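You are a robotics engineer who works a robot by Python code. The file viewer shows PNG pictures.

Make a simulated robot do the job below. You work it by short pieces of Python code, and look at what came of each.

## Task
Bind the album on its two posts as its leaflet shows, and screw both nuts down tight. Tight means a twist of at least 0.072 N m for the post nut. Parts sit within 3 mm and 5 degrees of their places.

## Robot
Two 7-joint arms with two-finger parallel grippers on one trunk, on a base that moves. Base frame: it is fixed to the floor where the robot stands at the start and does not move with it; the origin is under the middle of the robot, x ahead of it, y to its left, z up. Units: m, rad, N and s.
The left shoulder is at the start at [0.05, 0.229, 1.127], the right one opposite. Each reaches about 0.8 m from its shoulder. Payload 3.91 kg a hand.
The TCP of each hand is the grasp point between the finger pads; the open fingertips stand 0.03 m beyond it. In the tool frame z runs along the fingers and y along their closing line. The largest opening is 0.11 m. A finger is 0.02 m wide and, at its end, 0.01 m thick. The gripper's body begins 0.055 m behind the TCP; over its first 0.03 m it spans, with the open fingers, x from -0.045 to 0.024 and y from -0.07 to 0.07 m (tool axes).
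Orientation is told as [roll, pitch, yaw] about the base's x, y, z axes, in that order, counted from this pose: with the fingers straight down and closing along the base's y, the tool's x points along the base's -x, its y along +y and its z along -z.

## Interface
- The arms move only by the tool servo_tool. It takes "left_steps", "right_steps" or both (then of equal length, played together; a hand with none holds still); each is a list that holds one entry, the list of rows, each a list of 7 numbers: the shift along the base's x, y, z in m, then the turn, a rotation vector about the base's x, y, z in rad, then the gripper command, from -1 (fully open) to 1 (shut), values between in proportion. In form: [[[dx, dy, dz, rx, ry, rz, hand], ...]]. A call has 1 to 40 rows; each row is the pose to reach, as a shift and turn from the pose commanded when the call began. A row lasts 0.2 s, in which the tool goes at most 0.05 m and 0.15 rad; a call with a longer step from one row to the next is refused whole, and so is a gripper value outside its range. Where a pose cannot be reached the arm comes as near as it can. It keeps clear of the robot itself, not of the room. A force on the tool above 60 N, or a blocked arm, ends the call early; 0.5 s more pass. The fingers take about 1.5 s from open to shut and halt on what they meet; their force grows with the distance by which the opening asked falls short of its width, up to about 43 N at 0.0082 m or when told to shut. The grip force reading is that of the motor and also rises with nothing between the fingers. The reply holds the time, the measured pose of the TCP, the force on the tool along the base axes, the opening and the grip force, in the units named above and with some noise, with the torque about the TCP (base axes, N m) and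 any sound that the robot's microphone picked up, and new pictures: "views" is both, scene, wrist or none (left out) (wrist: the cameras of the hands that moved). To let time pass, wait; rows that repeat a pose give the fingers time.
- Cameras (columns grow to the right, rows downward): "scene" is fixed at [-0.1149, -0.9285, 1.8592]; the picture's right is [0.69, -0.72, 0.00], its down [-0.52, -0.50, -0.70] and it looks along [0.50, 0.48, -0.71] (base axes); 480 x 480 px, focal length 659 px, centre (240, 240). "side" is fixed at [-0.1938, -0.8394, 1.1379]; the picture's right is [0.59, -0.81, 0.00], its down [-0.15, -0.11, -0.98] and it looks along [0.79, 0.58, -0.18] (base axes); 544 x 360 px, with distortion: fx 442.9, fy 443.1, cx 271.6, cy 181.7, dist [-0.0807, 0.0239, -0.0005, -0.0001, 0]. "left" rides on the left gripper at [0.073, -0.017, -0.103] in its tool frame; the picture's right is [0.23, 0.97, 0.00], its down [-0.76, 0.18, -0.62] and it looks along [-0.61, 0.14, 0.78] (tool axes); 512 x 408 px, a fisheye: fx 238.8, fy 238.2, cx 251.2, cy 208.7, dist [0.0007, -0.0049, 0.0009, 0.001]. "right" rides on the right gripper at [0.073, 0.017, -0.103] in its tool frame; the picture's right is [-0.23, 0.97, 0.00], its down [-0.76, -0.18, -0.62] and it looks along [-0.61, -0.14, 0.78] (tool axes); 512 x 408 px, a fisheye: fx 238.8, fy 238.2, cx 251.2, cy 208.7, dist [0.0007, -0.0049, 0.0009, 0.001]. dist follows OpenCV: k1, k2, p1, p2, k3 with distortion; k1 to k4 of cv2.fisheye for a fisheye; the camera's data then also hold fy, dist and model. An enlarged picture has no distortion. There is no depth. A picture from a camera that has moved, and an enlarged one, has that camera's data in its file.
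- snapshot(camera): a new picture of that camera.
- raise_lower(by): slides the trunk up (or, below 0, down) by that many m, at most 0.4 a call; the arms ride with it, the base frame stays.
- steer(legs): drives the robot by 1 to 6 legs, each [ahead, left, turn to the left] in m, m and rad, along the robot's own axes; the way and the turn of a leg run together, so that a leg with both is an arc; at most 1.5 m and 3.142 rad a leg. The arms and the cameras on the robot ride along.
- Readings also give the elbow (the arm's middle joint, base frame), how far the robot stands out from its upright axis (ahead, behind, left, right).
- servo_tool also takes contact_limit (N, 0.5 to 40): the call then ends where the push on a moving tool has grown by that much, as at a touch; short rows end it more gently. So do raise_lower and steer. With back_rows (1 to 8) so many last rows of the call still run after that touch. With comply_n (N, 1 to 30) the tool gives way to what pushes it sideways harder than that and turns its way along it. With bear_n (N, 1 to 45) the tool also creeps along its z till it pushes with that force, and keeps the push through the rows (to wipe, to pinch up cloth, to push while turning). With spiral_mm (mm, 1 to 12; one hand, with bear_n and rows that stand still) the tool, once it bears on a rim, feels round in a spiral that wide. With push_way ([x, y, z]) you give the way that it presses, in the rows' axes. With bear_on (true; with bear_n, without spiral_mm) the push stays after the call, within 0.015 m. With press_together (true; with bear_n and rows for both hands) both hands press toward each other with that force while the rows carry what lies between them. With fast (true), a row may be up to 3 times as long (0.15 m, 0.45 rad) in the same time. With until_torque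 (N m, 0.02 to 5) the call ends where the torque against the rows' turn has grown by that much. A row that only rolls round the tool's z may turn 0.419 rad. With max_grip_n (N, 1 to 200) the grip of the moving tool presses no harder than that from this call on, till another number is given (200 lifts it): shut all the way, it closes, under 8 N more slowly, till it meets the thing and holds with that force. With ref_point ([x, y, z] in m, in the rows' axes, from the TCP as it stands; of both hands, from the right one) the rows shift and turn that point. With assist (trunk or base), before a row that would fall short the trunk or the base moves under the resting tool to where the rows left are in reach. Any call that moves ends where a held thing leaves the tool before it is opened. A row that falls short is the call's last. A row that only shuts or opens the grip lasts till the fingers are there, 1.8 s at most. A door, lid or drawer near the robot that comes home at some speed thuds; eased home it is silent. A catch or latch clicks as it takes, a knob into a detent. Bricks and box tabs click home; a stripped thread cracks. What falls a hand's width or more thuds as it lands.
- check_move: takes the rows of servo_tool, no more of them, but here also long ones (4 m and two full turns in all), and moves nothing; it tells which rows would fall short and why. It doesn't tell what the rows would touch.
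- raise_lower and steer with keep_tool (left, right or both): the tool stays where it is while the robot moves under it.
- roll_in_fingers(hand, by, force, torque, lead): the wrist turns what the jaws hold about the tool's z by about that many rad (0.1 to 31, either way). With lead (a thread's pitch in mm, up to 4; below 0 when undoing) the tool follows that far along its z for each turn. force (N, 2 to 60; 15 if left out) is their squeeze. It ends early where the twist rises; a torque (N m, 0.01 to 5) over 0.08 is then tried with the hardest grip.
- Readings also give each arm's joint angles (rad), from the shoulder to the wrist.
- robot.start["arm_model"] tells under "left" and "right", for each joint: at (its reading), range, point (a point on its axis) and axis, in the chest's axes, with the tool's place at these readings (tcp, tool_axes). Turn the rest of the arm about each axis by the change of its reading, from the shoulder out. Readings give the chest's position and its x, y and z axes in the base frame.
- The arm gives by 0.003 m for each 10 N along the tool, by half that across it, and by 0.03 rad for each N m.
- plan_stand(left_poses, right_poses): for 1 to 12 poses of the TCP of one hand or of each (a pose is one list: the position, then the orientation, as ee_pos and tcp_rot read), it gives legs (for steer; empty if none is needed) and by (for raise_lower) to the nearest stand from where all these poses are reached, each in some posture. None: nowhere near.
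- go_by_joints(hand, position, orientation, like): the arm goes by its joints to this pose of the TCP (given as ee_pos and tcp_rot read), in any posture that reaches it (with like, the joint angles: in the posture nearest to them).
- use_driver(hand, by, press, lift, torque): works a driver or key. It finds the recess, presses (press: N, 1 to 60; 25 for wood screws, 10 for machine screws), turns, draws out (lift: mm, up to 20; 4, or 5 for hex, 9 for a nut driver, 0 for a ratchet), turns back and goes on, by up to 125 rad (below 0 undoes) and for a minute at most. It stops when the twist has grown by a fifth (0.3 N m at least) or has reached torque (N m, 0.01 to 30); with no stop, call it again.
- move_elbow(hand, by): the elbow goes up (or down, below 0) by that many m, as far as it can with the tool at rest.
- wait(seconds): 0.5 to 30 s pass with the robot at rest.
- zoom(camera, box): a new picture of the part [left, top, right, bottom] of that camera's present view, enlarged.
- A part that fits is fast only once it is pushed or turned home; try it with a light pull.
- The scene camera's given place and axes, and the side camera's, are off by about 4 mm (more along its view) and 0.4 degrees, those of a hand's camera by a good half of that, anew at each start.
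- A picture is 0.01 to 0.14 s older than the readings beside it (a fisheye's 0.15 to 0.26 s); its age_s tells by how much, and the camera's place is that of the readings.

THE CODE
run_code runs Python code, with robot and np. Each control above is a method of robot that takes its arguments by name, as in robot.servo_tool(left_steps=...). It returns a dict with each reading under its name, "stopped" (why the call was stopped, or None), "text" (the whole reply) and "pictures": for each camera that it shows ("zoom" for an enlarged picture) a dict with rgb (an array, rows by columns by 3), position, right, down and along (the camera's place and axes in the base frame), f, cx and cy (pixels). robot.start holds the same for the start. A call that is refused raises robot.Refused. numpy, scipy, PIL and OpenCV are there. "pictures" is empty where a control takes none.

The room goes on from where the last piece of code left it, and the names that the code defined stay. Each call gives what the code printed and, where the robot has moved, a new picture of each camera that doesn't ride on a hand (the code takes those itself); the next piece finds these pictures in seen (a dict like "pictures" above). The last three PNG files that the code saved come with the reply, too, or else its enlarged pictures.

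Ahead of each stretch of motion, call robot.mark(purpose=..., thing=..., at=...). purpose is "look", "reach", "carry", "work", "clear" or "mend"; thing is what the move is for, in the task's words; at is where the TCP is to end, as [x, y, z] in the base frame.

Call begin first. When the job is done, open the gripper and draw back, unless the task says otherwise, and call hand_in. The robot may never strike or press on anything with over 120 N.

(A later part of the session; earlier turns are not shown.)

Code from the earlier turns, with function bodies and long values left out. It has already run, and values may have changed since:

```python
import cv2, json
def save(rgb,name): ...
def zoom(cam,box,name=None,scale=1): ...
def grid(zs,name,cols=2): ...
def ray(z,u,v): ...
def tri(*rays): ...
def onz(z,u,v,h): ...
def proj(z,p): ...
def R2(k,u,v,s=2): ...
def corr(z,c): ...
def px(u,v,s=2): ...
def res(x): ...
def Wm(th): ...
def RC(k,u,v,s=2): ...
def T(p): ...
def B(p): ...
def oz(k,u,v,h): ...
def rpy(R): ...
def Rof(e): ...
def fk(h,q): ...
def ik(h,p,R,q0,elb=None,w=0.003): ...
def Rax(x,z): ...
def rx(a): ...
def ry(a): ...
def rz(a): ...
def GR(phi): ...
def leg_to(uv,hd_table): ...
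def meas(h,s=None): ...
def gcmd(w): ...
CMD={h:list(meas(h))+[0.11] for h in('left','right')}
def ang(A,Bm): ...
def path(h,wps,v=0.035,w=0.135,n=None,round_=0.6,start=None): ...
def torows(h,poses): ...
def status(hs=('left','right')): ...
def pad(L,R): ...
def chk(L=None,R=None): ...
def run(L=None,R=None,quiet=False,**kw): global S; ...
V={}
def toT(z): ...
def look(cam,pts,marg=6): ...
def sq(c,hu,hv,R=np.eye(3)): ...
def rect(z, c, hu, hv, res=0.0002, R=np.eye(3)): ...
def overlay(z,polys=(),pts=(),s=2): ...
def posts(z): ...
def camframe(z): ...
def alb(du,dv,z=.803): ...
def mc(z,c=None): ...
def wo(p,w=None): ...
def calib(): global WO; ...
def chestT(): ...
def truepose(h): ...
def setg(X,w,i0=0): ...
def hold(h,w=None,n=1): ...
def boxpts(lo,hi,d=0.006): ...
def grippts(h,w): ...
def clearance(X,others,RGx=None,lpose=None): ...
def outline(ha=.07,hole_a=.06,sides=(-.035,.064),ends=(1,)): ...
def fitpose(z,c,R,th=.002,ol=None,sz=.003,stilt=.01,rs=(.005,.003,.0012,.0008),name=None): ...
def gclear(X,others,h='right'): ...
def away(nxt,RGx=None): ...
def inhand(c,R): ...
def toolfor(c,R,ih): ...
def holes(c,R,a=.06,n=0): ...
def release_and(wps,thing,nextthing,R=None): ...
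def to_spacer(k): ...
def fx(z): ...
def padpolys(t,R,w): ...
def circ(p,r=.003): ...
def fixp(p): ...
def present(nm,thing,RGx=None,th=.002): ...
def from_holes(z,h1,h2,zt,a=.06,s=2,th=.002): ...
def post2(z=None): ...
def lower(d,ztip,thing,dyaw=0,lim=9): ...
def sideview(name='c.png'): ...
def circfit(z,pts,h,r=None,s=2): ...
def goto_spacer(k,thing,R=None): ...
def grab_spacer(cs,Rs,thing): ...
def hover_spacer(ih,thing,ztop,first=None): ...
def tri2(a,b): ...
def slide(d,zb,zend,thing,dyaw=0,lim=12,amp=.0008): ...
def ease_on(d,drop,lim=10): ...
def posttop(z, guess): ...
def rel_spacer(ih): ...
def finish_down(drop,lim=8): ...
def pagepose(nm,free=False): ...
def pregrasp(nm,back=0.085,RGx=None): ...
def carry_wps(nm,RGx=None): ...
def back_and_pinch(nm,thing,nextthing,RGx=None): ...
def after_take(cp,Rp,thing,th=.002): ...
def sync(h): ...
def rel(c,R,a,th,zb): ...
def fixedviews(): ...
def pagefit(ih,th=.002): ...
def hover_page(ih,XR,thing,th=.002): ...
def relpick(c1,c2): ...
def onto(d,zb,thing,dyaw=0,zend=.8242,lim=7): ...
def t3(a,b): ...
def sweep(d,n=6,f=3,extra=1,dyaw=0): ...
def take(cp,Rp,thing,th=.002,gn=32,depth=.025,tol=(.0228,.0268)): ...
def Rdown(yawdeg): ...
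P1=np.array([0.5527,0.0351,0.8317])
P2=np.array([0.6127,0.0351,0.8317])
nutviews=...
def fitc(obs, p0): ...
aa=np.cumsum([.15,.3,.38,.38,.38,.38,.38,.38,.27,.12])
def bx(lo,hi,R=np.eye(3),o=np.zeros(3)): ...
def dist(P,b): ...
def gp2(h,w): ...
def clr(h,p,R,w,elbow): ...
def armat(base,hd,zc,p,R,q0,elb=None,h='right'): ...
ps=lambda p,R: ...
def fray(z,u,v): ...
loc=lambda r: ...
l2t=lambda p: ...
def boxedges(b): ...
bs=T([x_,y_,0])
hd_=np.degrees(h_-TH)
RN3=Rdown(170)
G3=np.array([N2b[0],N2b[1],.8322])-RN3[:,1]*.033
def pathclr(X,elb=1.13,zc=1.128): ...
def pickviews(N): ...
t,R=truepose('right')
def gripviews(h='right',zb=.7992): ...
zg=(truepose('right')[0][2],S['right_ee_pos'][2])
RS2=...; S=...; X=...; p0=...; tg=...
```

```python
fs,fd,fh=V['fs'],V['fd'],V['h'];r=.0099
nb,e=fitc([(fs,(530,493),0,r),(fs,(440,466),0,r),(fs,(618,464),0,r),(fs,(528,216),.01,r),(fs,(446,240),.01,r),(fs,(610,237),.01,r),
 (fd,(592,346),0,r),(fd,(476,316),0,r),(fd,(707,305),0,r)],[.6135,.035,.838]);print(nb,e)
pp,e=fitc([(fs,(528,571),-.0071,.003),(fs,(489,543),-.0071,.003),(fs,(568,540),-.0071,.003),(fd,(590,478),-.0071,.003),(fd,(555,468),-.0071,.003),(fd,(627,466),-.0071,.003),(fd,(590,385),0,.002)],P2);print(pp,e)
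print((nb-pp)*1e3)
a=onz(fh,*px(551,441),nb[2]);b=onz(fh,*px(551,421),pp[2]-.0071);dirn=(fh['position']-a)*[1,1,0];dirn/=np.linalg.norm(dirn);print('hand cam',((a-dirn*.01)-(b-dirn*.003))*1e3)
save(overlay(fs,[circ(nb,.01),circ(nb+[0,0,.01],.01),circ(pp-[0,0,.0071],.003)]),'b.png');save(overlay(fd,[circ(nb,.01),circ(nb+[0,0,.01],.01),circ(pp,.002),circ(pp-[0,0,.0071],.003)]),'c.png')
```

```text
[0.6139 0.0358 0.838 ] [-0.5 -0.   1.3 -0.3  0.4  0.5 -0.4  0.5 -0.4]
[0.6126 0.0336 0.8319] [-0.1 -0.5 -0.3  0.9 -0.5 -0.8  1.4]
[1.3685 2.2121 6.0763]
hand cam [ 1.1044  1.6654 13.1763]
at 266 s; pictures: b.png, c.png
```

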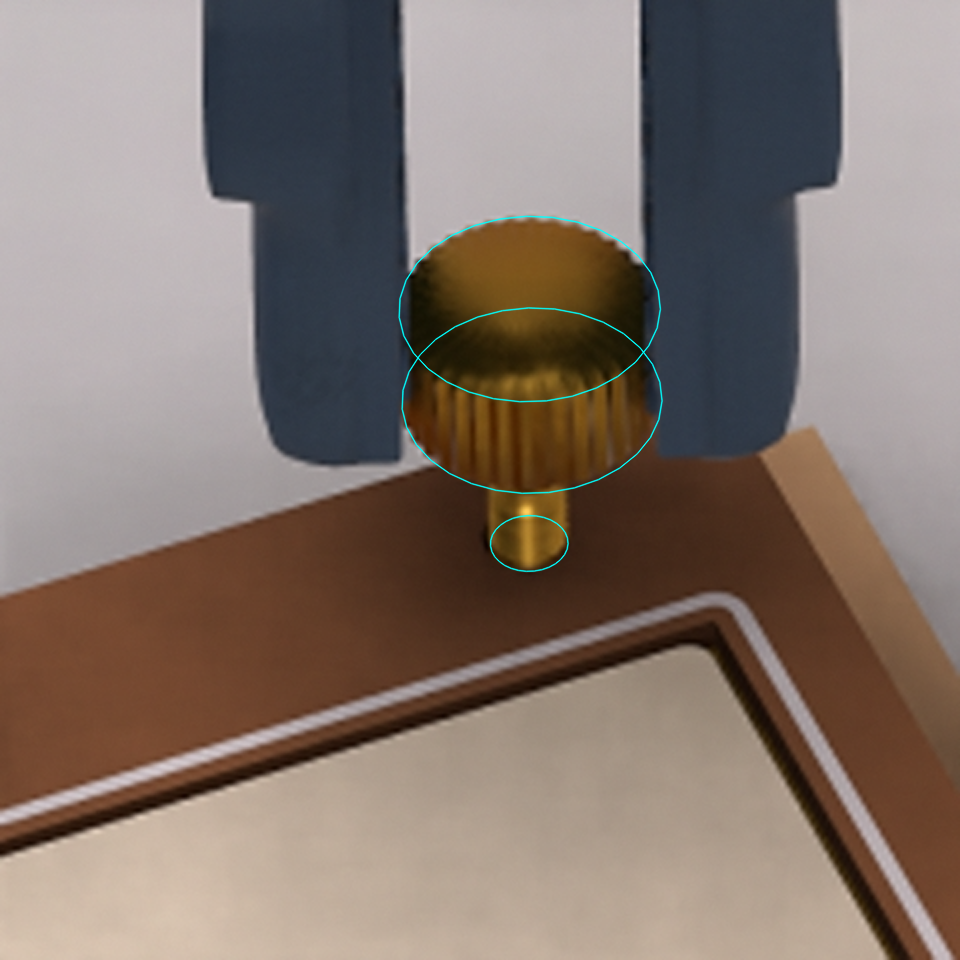

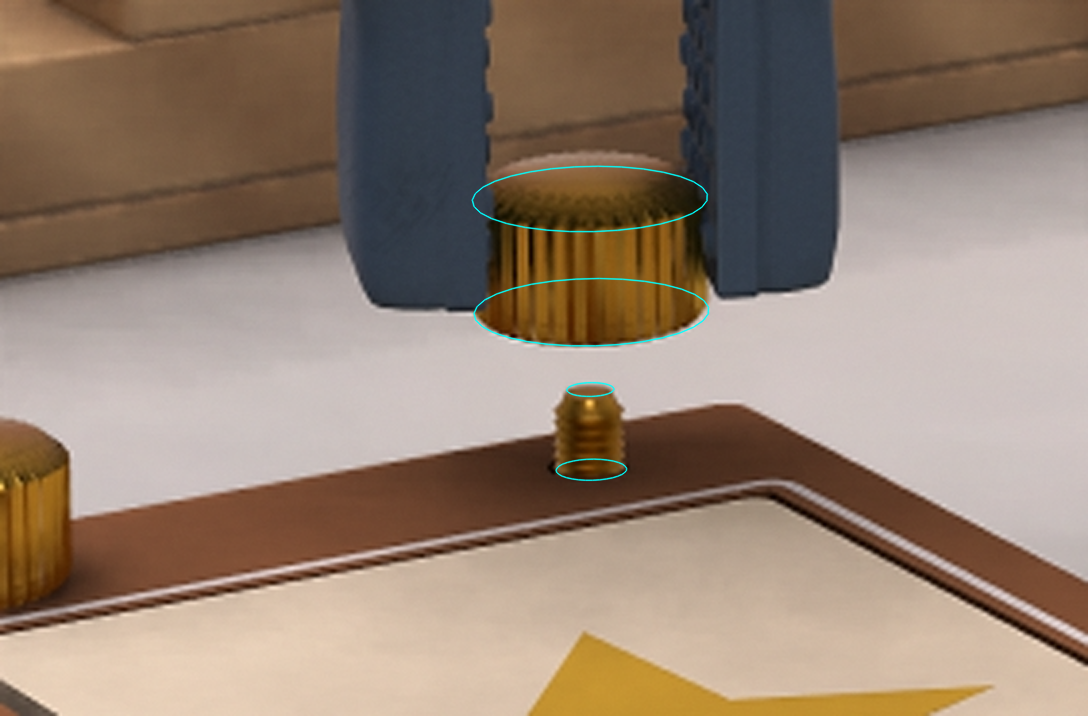

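```python
p0=CMD['right'][0].copy();z0=S['right_ee_pos'][2]
d=np.array([-.001,-.0015,0])
X=[(p0+d*min(1,(i+1)/2)-[0,0,dz],RS2,0.0) for i,dz in enumerate([.0005,.0015,.003,.004,.005,.006,.007,.0078,.0086])]
run(None,X,contact_limit=2.5)
print('down',z0-S['right_ee_pos'][2],truepose('right')[0])
nutviews(P2,'right')
```

```text
left p [0.0239 0.2869 1.0783] dp mm [-0.   0.1  0.6] dR [-0.001  0.001 -0.   ] F [ 0.3 -0.3  0. ] M [0.02 0.03 0.05] w 0.0357 0.1 q [1.023, 1.196, -0.824, 2.393, -1.522, 1.866, -0.382]
right p [0.6125 0.0338 0.8633] dp mm [-0.   0.3  1. ] dR [ 0.003  0.003 -0.   ] F [-0.4 -0.1  0.3] M [ 0.02  0.03 -0.05] w 0.0179 16.3 q [1.29, 1.702, -2.135, 2.332, -2.201, 0.969, -2.199]
t 267.7 stopped None chest [0.1599, -0.1454, 1.2364] ["right joints allow a turn about the tool's z of: [5.236, -0.698]", 'stops so far: 1']
down 0.008900000000000019 [0.6125 0.0327 0.8632]
at 268 s; pictures: scene, side, b.png, c.png, a.png
```

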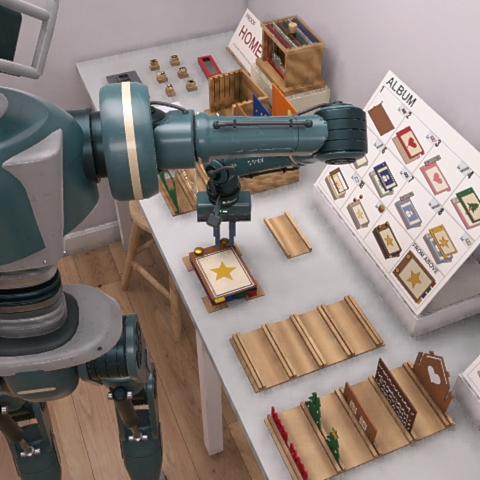

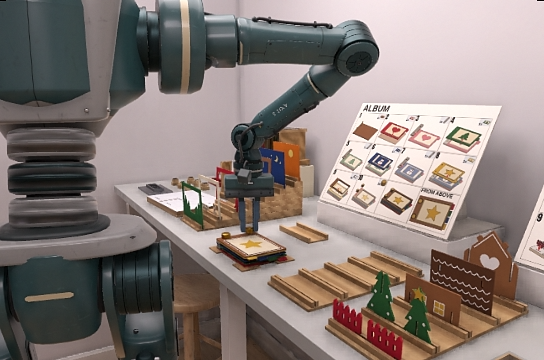

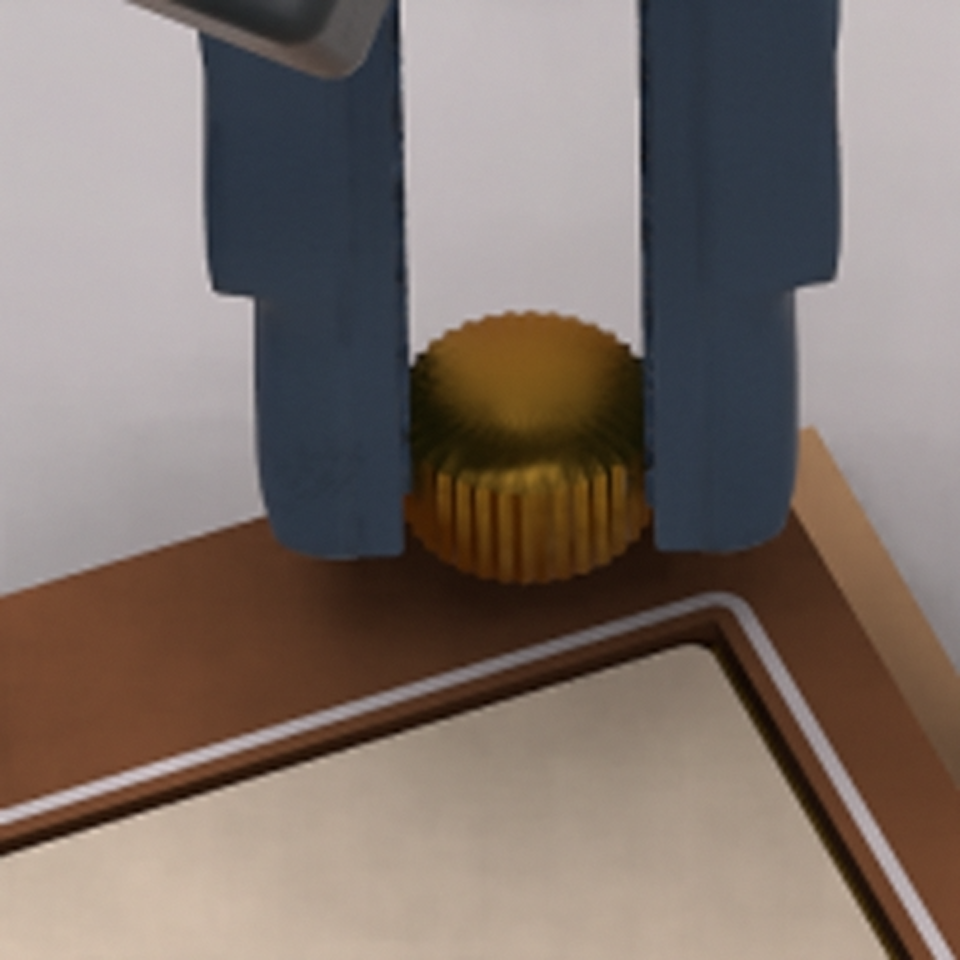

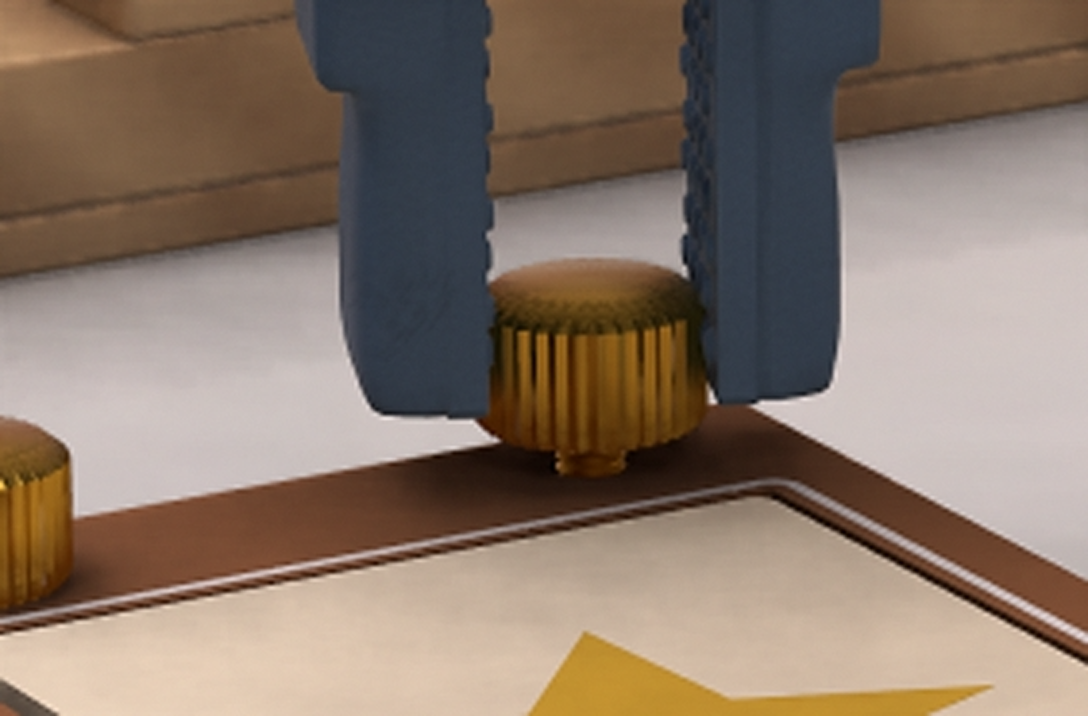

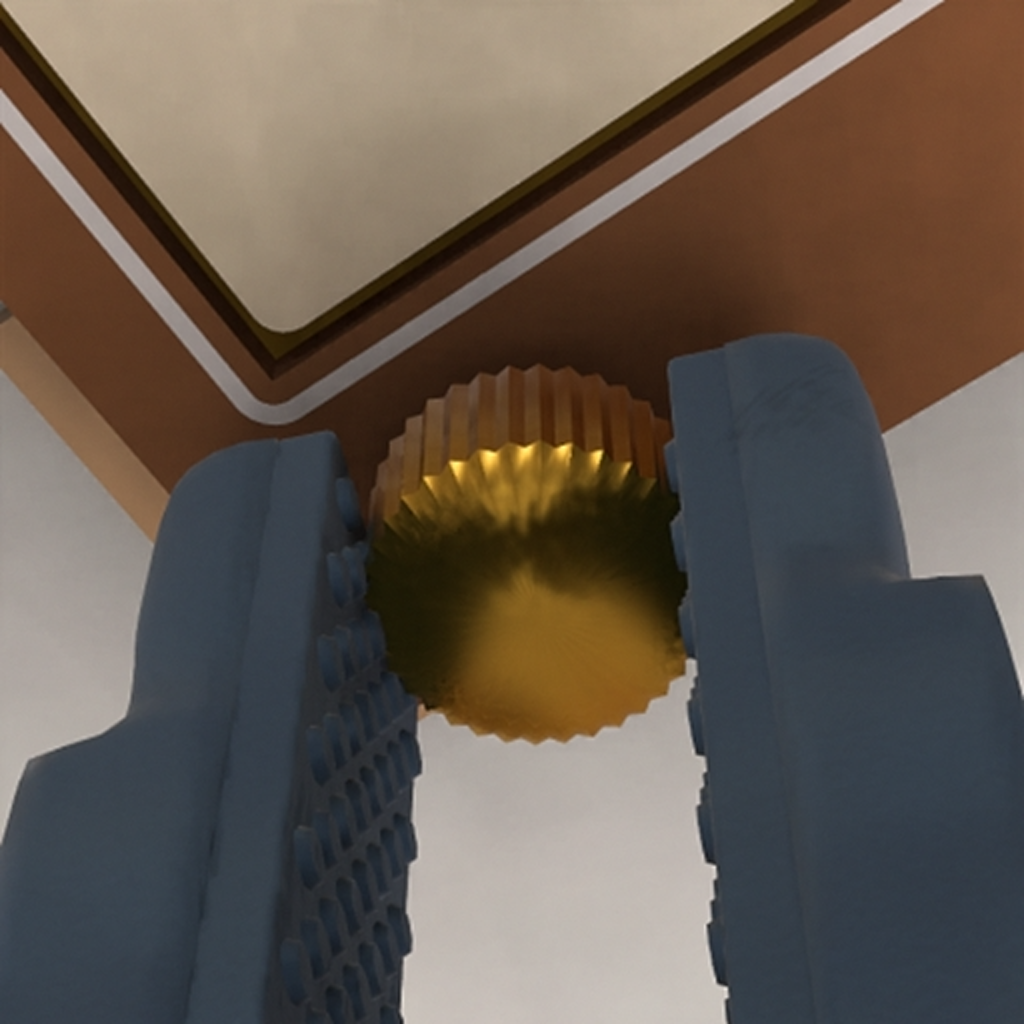

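```python
p0=CMD['right'][0].copy();z0=S['right_ee_pos'][2]
robot.mark(purpose='work',thing='second post nut',at=list(B([.6125,.0335,.859])))
X=[(p0,rz(-a)@RS2,0.0) for a in aa]
run(None,X+[X[-1]],bear_n=3)
print('down',z0-S['right_ee_pos'][2],truepose('right')[0]);print([l for l in S['text'].split('\n') if not l.startswith(('left_','right_','chest'))])
nutviews(P2,'right')
```

```text
left p [0.0238 0.2869 1.0783] dp mm [-0.2  0.   0.6] dR [-0.001  0.001 -0.   ] F [ 0.1 -0.7 -0.4] M [ 0.   -0.01  0.  ] w 0.0357 0.1 q [1.023, 1.196, -0.826, 2.393, -1.522, 1.866, -0.382]
right p [0.6129 0.0331 0.8634] dp mm [ 0.4 -0.4  1.1] dR [-0.001 -0.003  0.002] F [ 0.9 -0.1  2.9] M [-0.01 -0.02  0.01] w 0.0179 14.6 q [1.265, 1.695, -2.115, 2.332, -2.208, 0.967, 0.93]
t 270.2 stopped None chest [0.1596, -0.1454, 1.2365] ["right joints allow a turn about the tool's z of: [2.094, -3.84]", 'stops so far: 1']
down -9.999999999998899e-05 [0.6128 0.033  0.8627]
['time: 270.2', "right joints allow a turn about the tool's z of: [2.094, -3.84]", 'trunk travel left (down, up): [-0.457, 0.046]', 'robot x, y, heading: [0.1598, -0.1479, 0.926]', 'stands out: [0.363, 0.295, 0.58, 0.603]', 'stops so far: 1']
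at 270 s; pictures: scene, side, b.png, c.png, a.png
```

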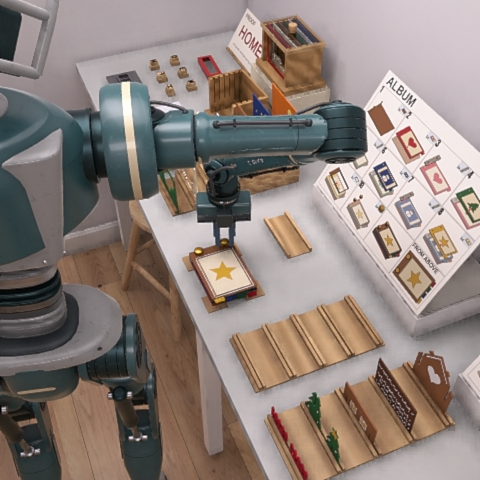

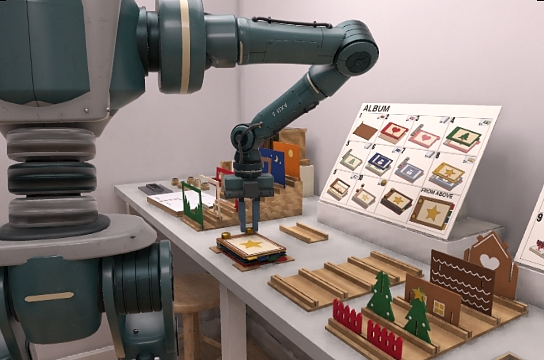

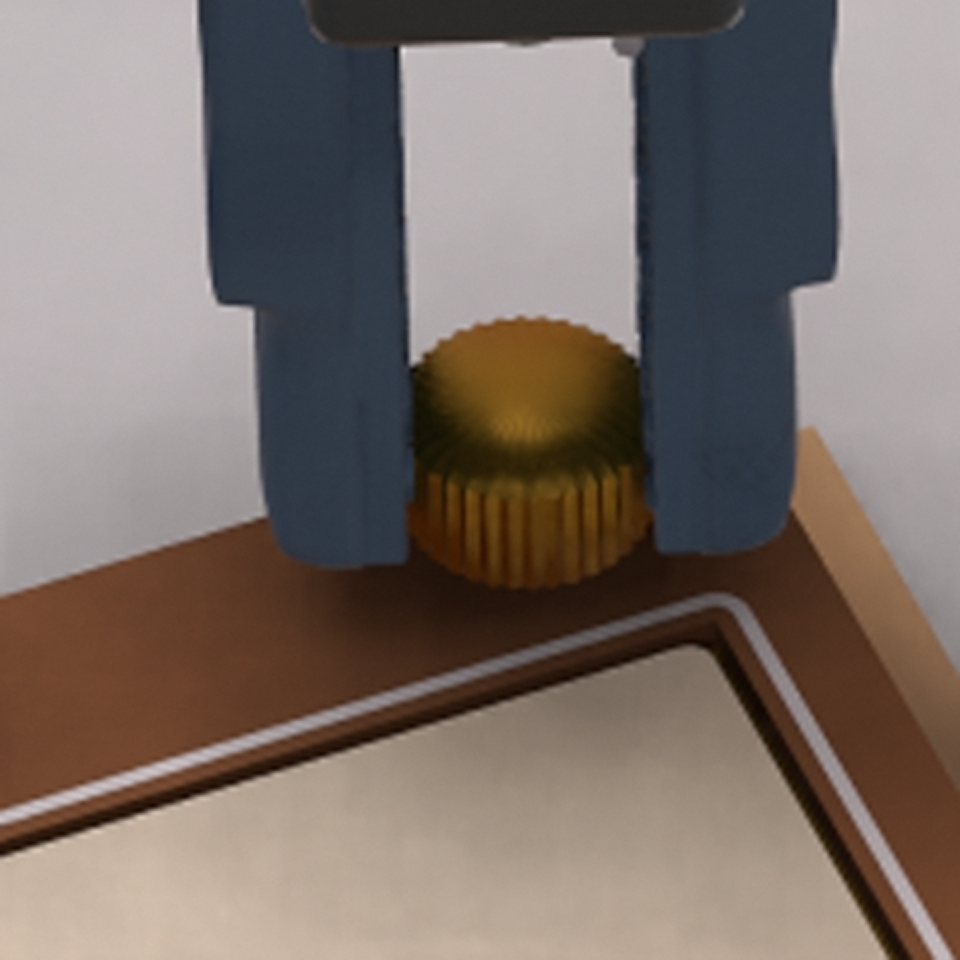

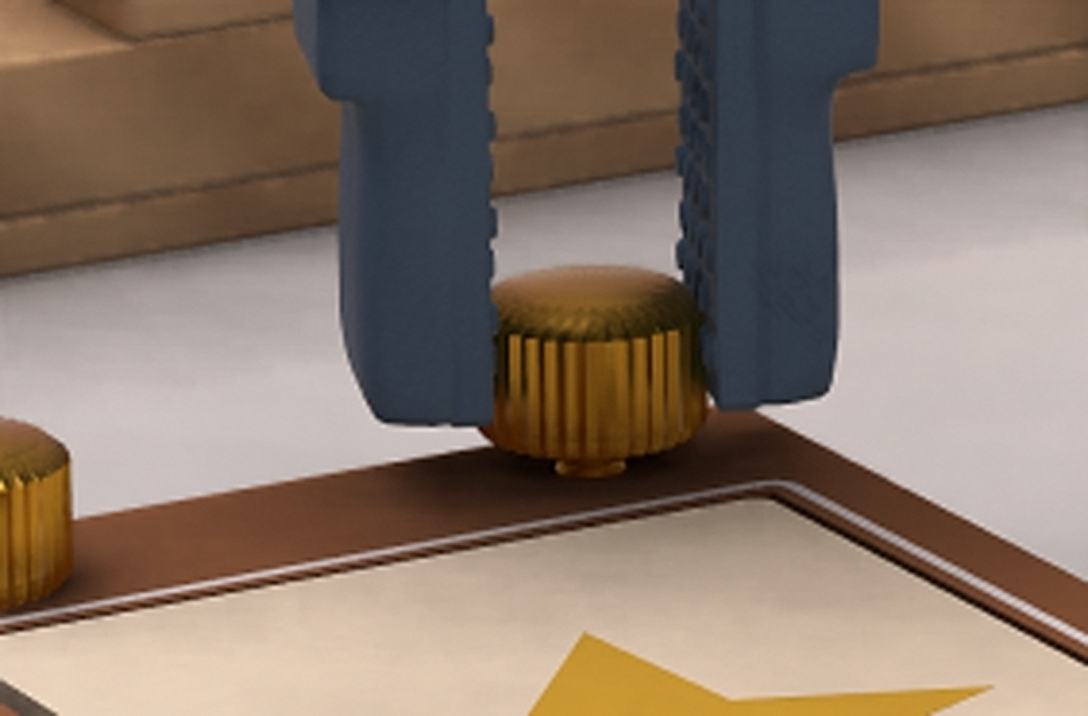

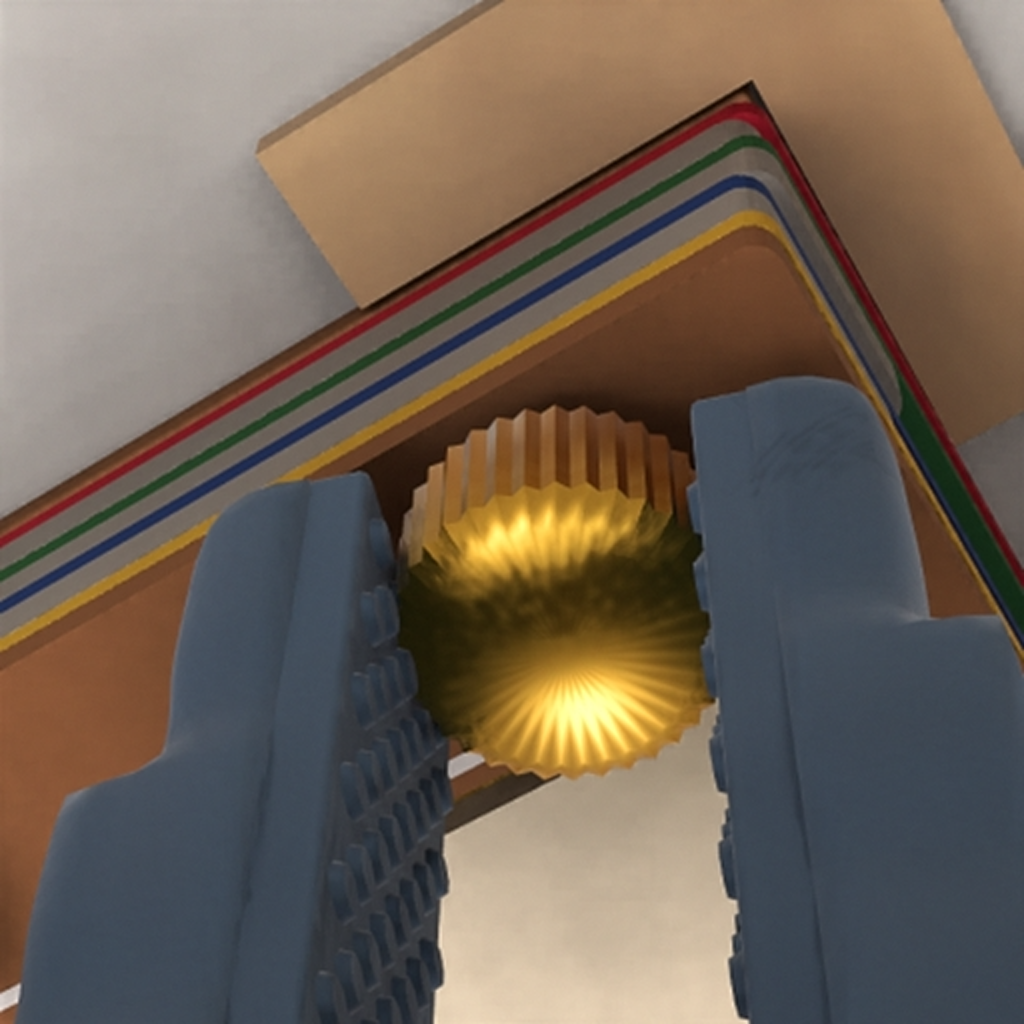

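```python
V['n1before']=fx(look('side',np.vstack([sq(P1+[0,0,.008],.012,.012),sq(P1-[0,0,.03],.012,.012)])))
z0=S['right_ee_pos'][2]
S=robot.roll_in_fingers(hand='right',by=31,force=15,torque=0.12,lead=1)
print([l for l in S['text'].split('\n') if not l.startswith(('left_','chest'))]);print('down',z0-S['right_ee_pos'][2])
sync('right');CMD['right'][2]=S['right_grip_width'];status()
nutviews(P2,'right')
```

```text
['time: 326.1', 'right_ee_pos: [0.5776, -0.208, 0.8572]', 'right_tcp_rot: [-0.003, 0.005, -2.08]', 'right_ft_force: [-0.7, -0.4, 0.2]', 'right_mean force: [0.15, 0.13, -0.2]', 'right_wrist_torque: [0.01, 0.0, 0.04]', 'right_grip_width: 0.0287', 'right_grip_force: 0.0', 'right_joint angles: [0.134, 1.686, -1.065, 2.318, -2.229, 0.843, 0.796]', 'right_elbow: [0.6234, -0.422, 1.2551]', 'trunk travel left (down, up): [-0.456, 0.047]', 'robot x, y, heading: [0.1598, -0.1479, 0.926]', 'stands out: [0.363, 0.295, 0.58, 0.603]', 'stops so far: 1', 'fingers rolled: 22.672', 'strokes: 10', 'stopped: the twist at the wrist rose to the torque asked for']
down 0.006199999999999983
left p [0.0238 0.2869 1.0783] dp mm [-0.1  0.1  0.6] dR [-0.001  0.001 -0.   ] F [-0.2  0.8 -0.2] M [-0.02 -0.01  0.01] w 0.0357 0.1 q [1.023, 1.196, -0.824, 2.393, -1.522, 1.866, -0.382]
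right p [0.6129 0.0346 0.8572] dp mm [-0.2  0.  -0.6] dR [-0.    -0.001  0.   ] F [-0.5 -0.6  0.2] M [0.01 0.   0.04] w 0.0287 0.0 q [0.134, 1.686, -1.065, 2.318, -2.229, 0.843, 0.796]
t 326.1 stopped the twist at the wrist rose to the torque asked for chest [0.1598, -0.1454, 1.2364] ['stops so far: 1', 'fingers rolled: 22.672', 'strokes: 10', 'stopped: the twist at the wrist rose to the torque asked for']
at 326 s; pictures: scene, side, b.png, c.png, a.png
```

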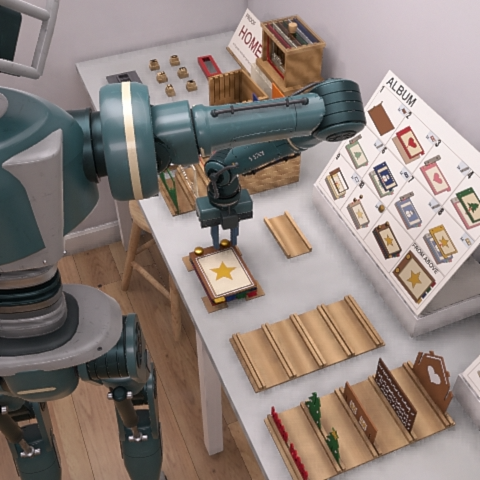

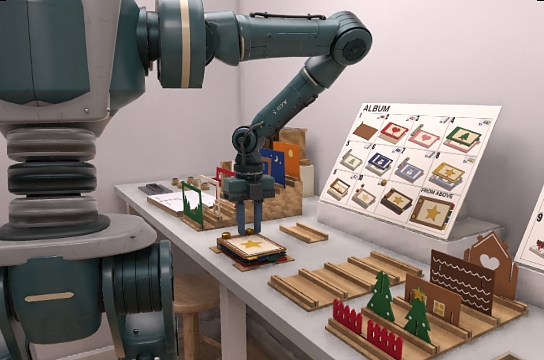

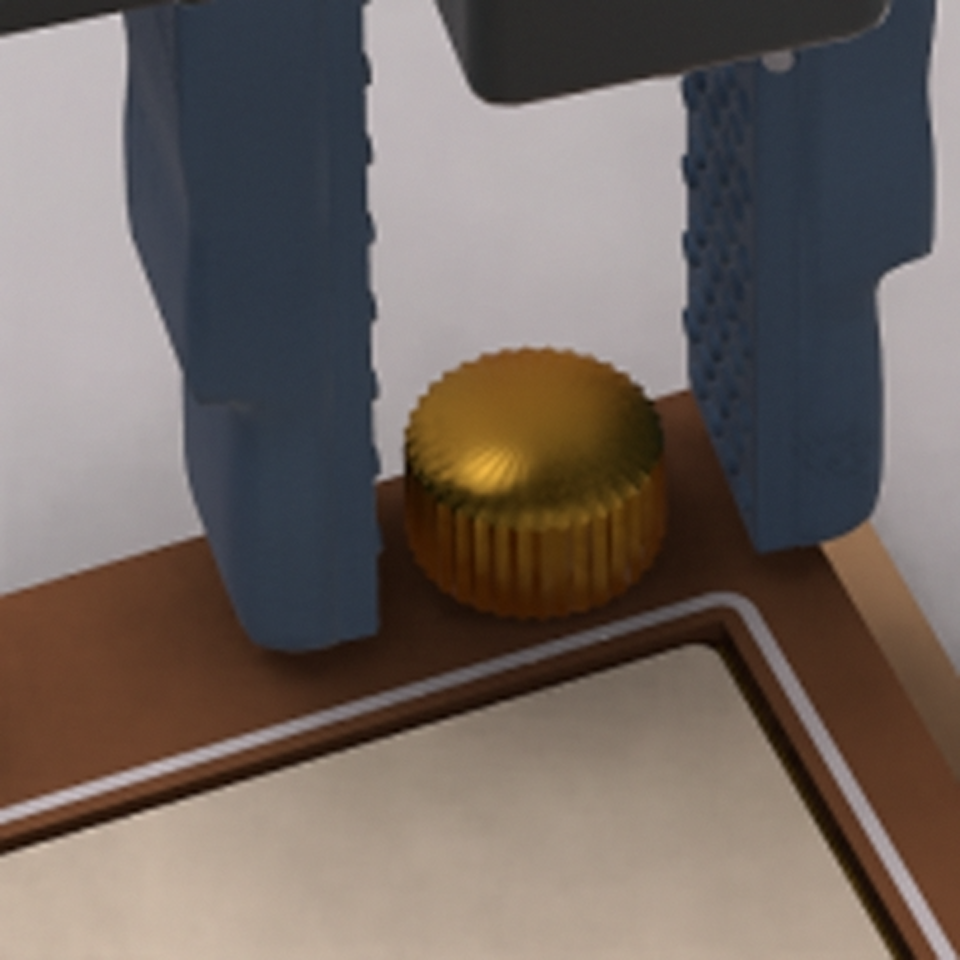

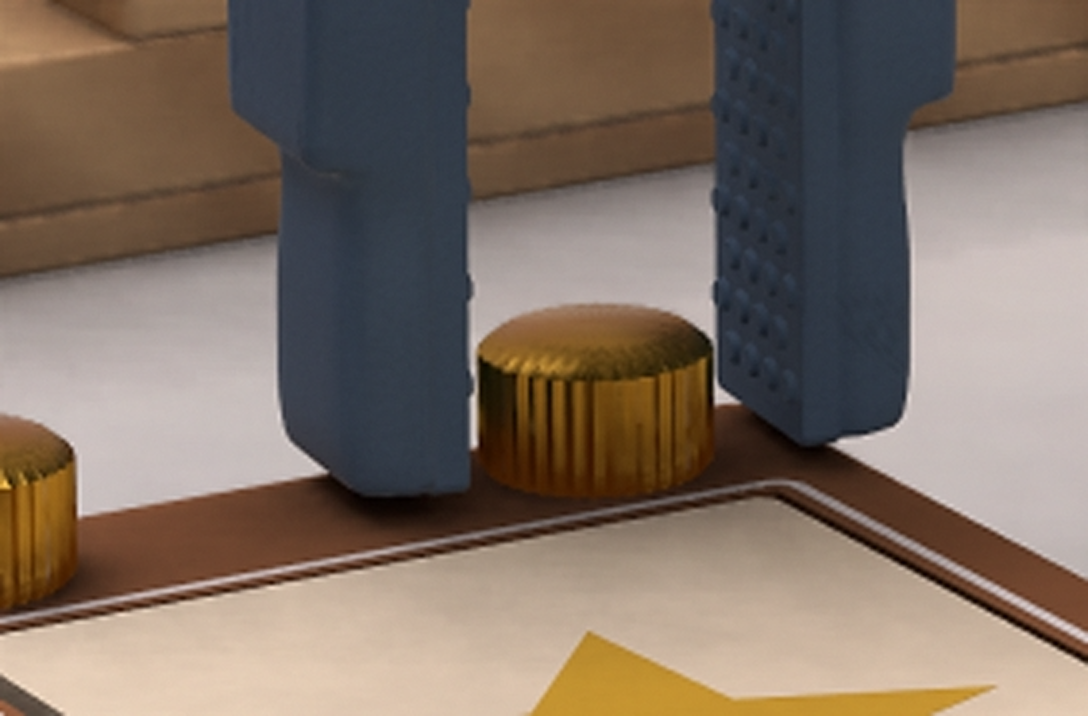

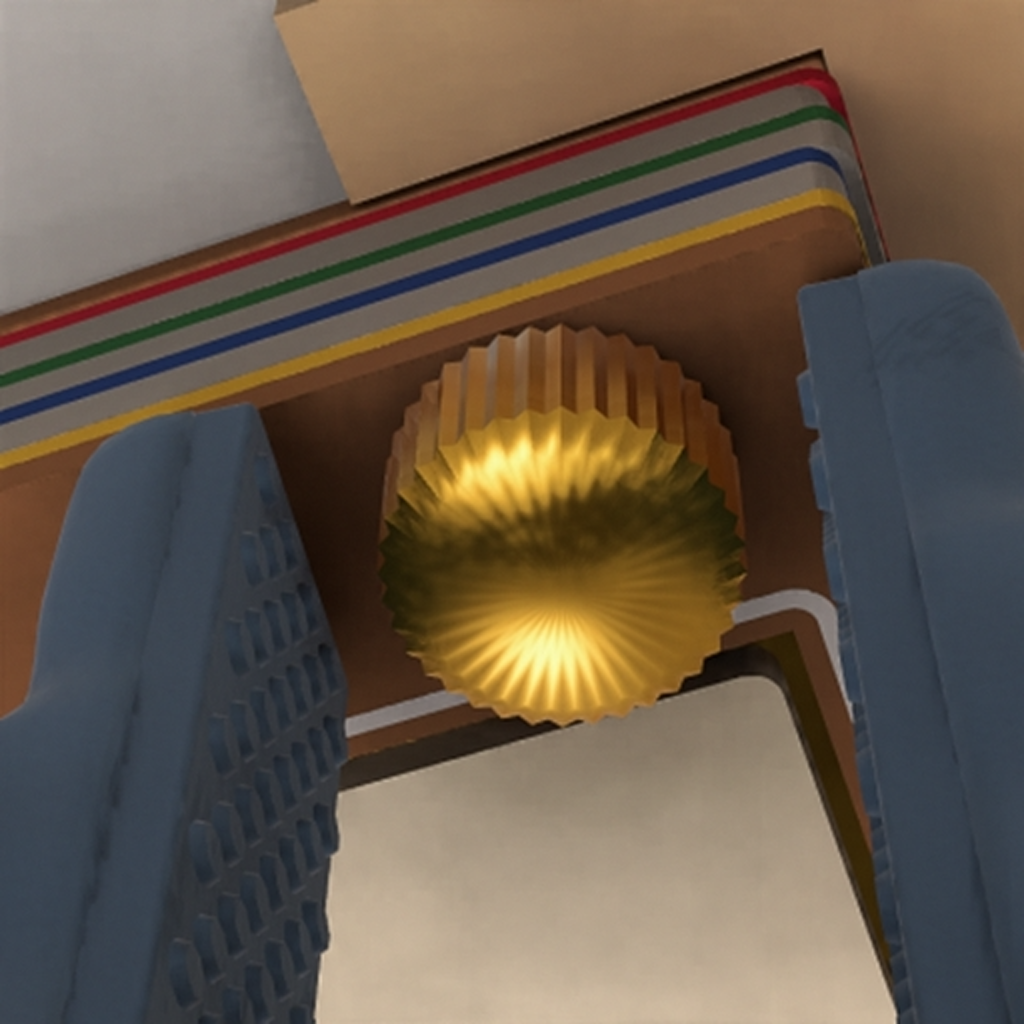

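```python
fs,fd=V['fs'],V['fd'];r=.0099
nb3,e=fitc([(fs,(538,620),0,r),(fs,(448,596),0,r),(fs,(628,592),0,r),(fs,(667,520),0,r),(fs,(406,525),0,r),(fs,(535,346),.01,r),(fd,(598,498),0,r),(fd,(714,458),0,r),(fd,(479,465),0,r)],[.613,.035,.825]);print(nb3,e)
za=fx(look('side',np.vstack([sq(P1+[0,0,.008],.012,.012),sq(P1-[0,0,.03],.012,.012)])))
save(np.vstack([overlay(V['n1before']),overlay(za)]),'a.png')
g=lambda z:cv2.cvtColor(z['rgb'],cv2.COLOR_RGB2GRAY).astype(np.float32)
A,Bq=g(V['n1before']),g(za)
def shift(p,hw,hh):
    u,v=proj(za,np.array(p)).astype(int);sl=(slice(max(0,v-hh),v+hh),slice(max(0,u-hw),u+hw))
    M=np.eye(2,3,dtype=np.float32);cv2.findTransformECC(A[sl],Bq[sl],M,cv2.MOTION_TRANSLATION);return M[:,2]
print('nut',shift([.5535,.035,.835],60,22),'cover corner',shift([.538,.045,.8235],18,18),'white line',shift([.545,.02,.8246],25,12),'px per mm',za['f']/1e3)
save(overlay(fx(look('scene',np.array([[.868,.105,.864],[1.02,.105,1.12],[1.02,-.32,1.12],[.868,-.32,.864]])))),'b.png')
```

```text
[0.6137 0.0348 0.8249] [ 0.1 -0.2 -0.1 -1.2 -1.5  0.  -0.3 -0.9 -0.6]
nut [ 1.9697 -0.776 ] cover corner [ 2.5719 -0.9313] white line [ 1.6121 -0.7586] px per mm 4.9222
at 326 s; pictures: a.png, b.png
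```

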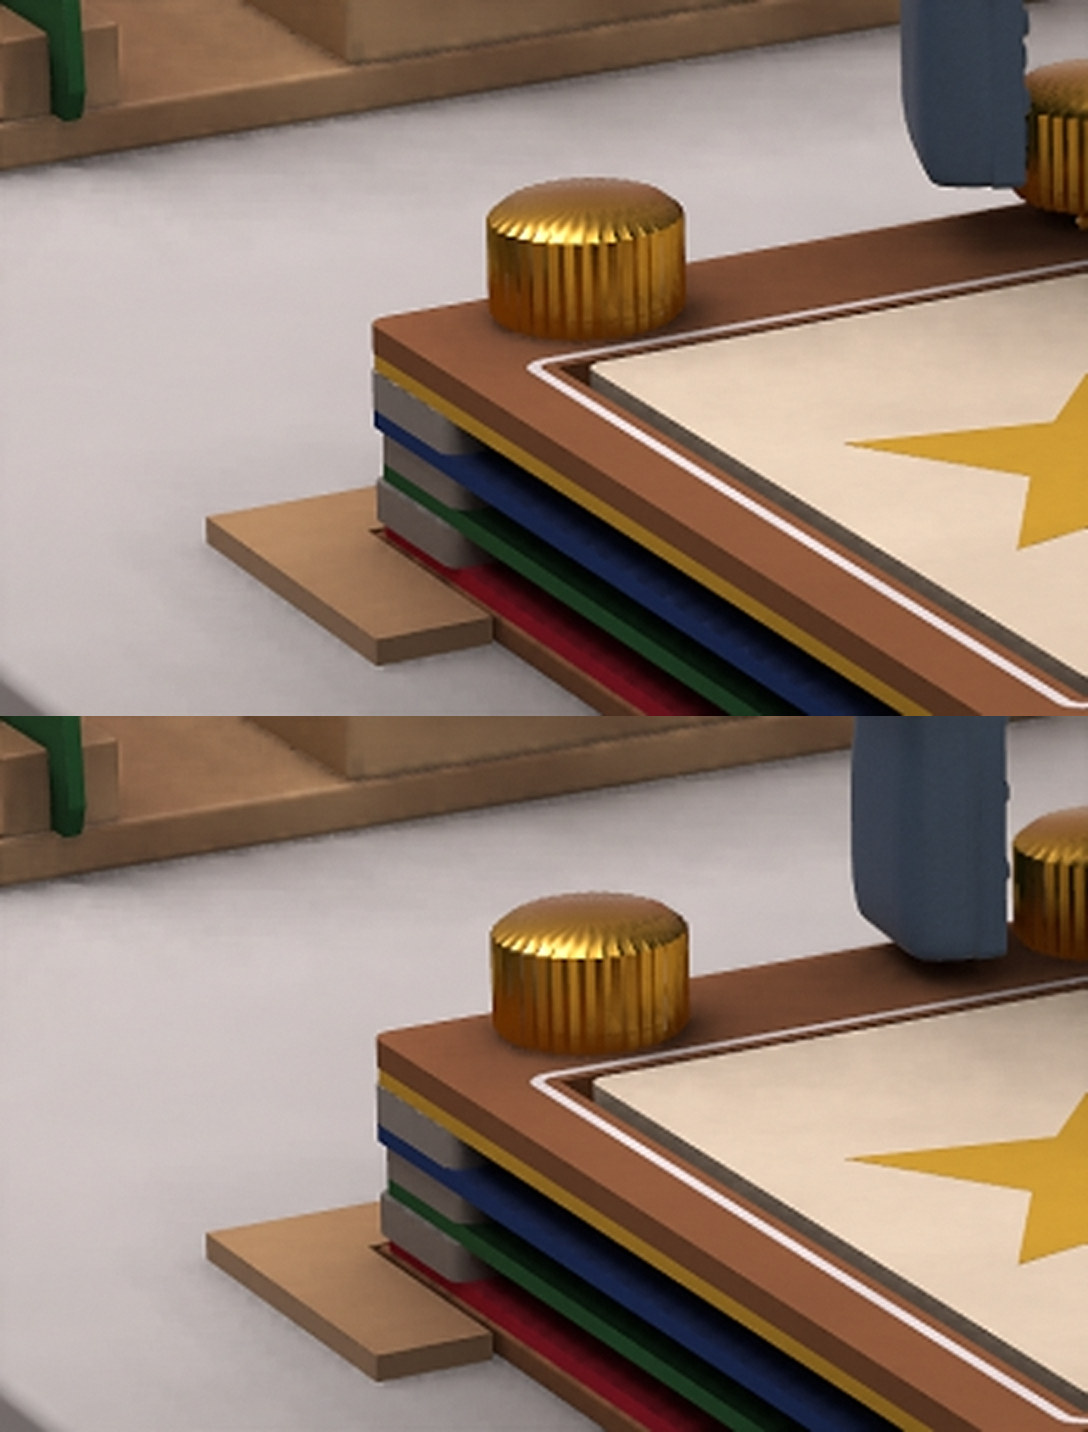

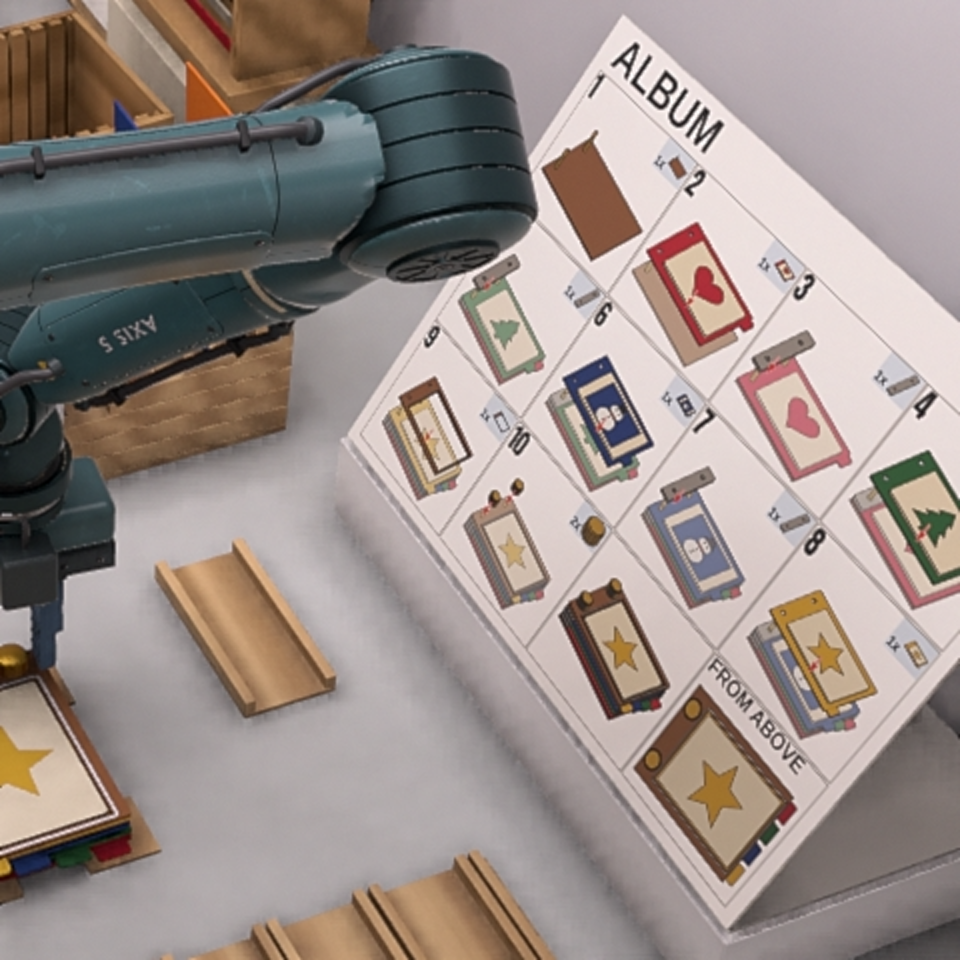

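```python
p0,R0=CMD['right'][0].copy(),CMD['right'][1].copy()
tg=np.array([.49,.18,1.02])
X=path('right',[(p0+[0,0,.04],R0,.04,.6),([.59,.11,.99],R0,.05),(tg,R0,.05)],v=.03)
qq=np.array(S['right_joint angles']);pc=pathclr(X,1.25,S['chest position'][2]);print(pc)
if 'every row' in chk(None,X) and min(c for _,c in pc)>20:
    robot.mark(purpose='clear',thing='second post nut',at=list(B(tg)))
    run(None,X+[X[-1]])
    c=np.array([.583,-.02,.815])
    save(overlay(fx(look('scene',sq(c,.06,.09)))),'a.png');save(overlay(fx(look('side',np.vstack([sq(c,.06,.09),sq(c+[0,0,.02],.06,.09)])))),'b.png')
    now=robot.snapshot(camera='side')['pictures']['side']['rgb']
    save(np.vstack([cv2.resize(x[100:360,130:544],None,fx=2.6,fy=2.6,interpolation=cv2.INTER_CUBIC) for x in(robot.start['pictures']['side']['rgb'],now)]),'c.png')
```

```text
[('others', 45), ('others', 46), ('others', 50), ('others', 55), ('others', 67), ('others', 81), ('others', 64), ('others', 49), ('others', 39), ('others', 28), ('others', 25), ('others', 32), ('others', 38)]
check: 13 every row is in reach
left p [0.0237 0.287  1.0781] dp mm [-0.2  0.1  0.4] dR [-0.001  0.001 -0.   ] F [-0.4  0.2 -0.4] M [-0.01 -0.01  0.  ] w 0.0357 0.0 q [1.023, 1.196, -0.824, 2.393, -1.522, 1.866, -0.382]
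right p [0.489  0.1797 1.0201] dp mm [-1.  -0.3  0.1] dR [ 0.    -0.005  0.   ] F [0.4 0.8 0.5] M [-0.01 -0.03 -0.01] w 0.0502 0.1 q [0.836, 0.995, -0.866, 2.382, -1.801, 1.873, 1.079]
t 329.1 stopped None chest [0.1598, -0.1451, 1.2363] ["right joints allow a turn about the tool's z of: [1.92, -4.014]", 'stops so far: 1']
at 329 s; pictures: scene, side, a.png, b.png, c.png
```

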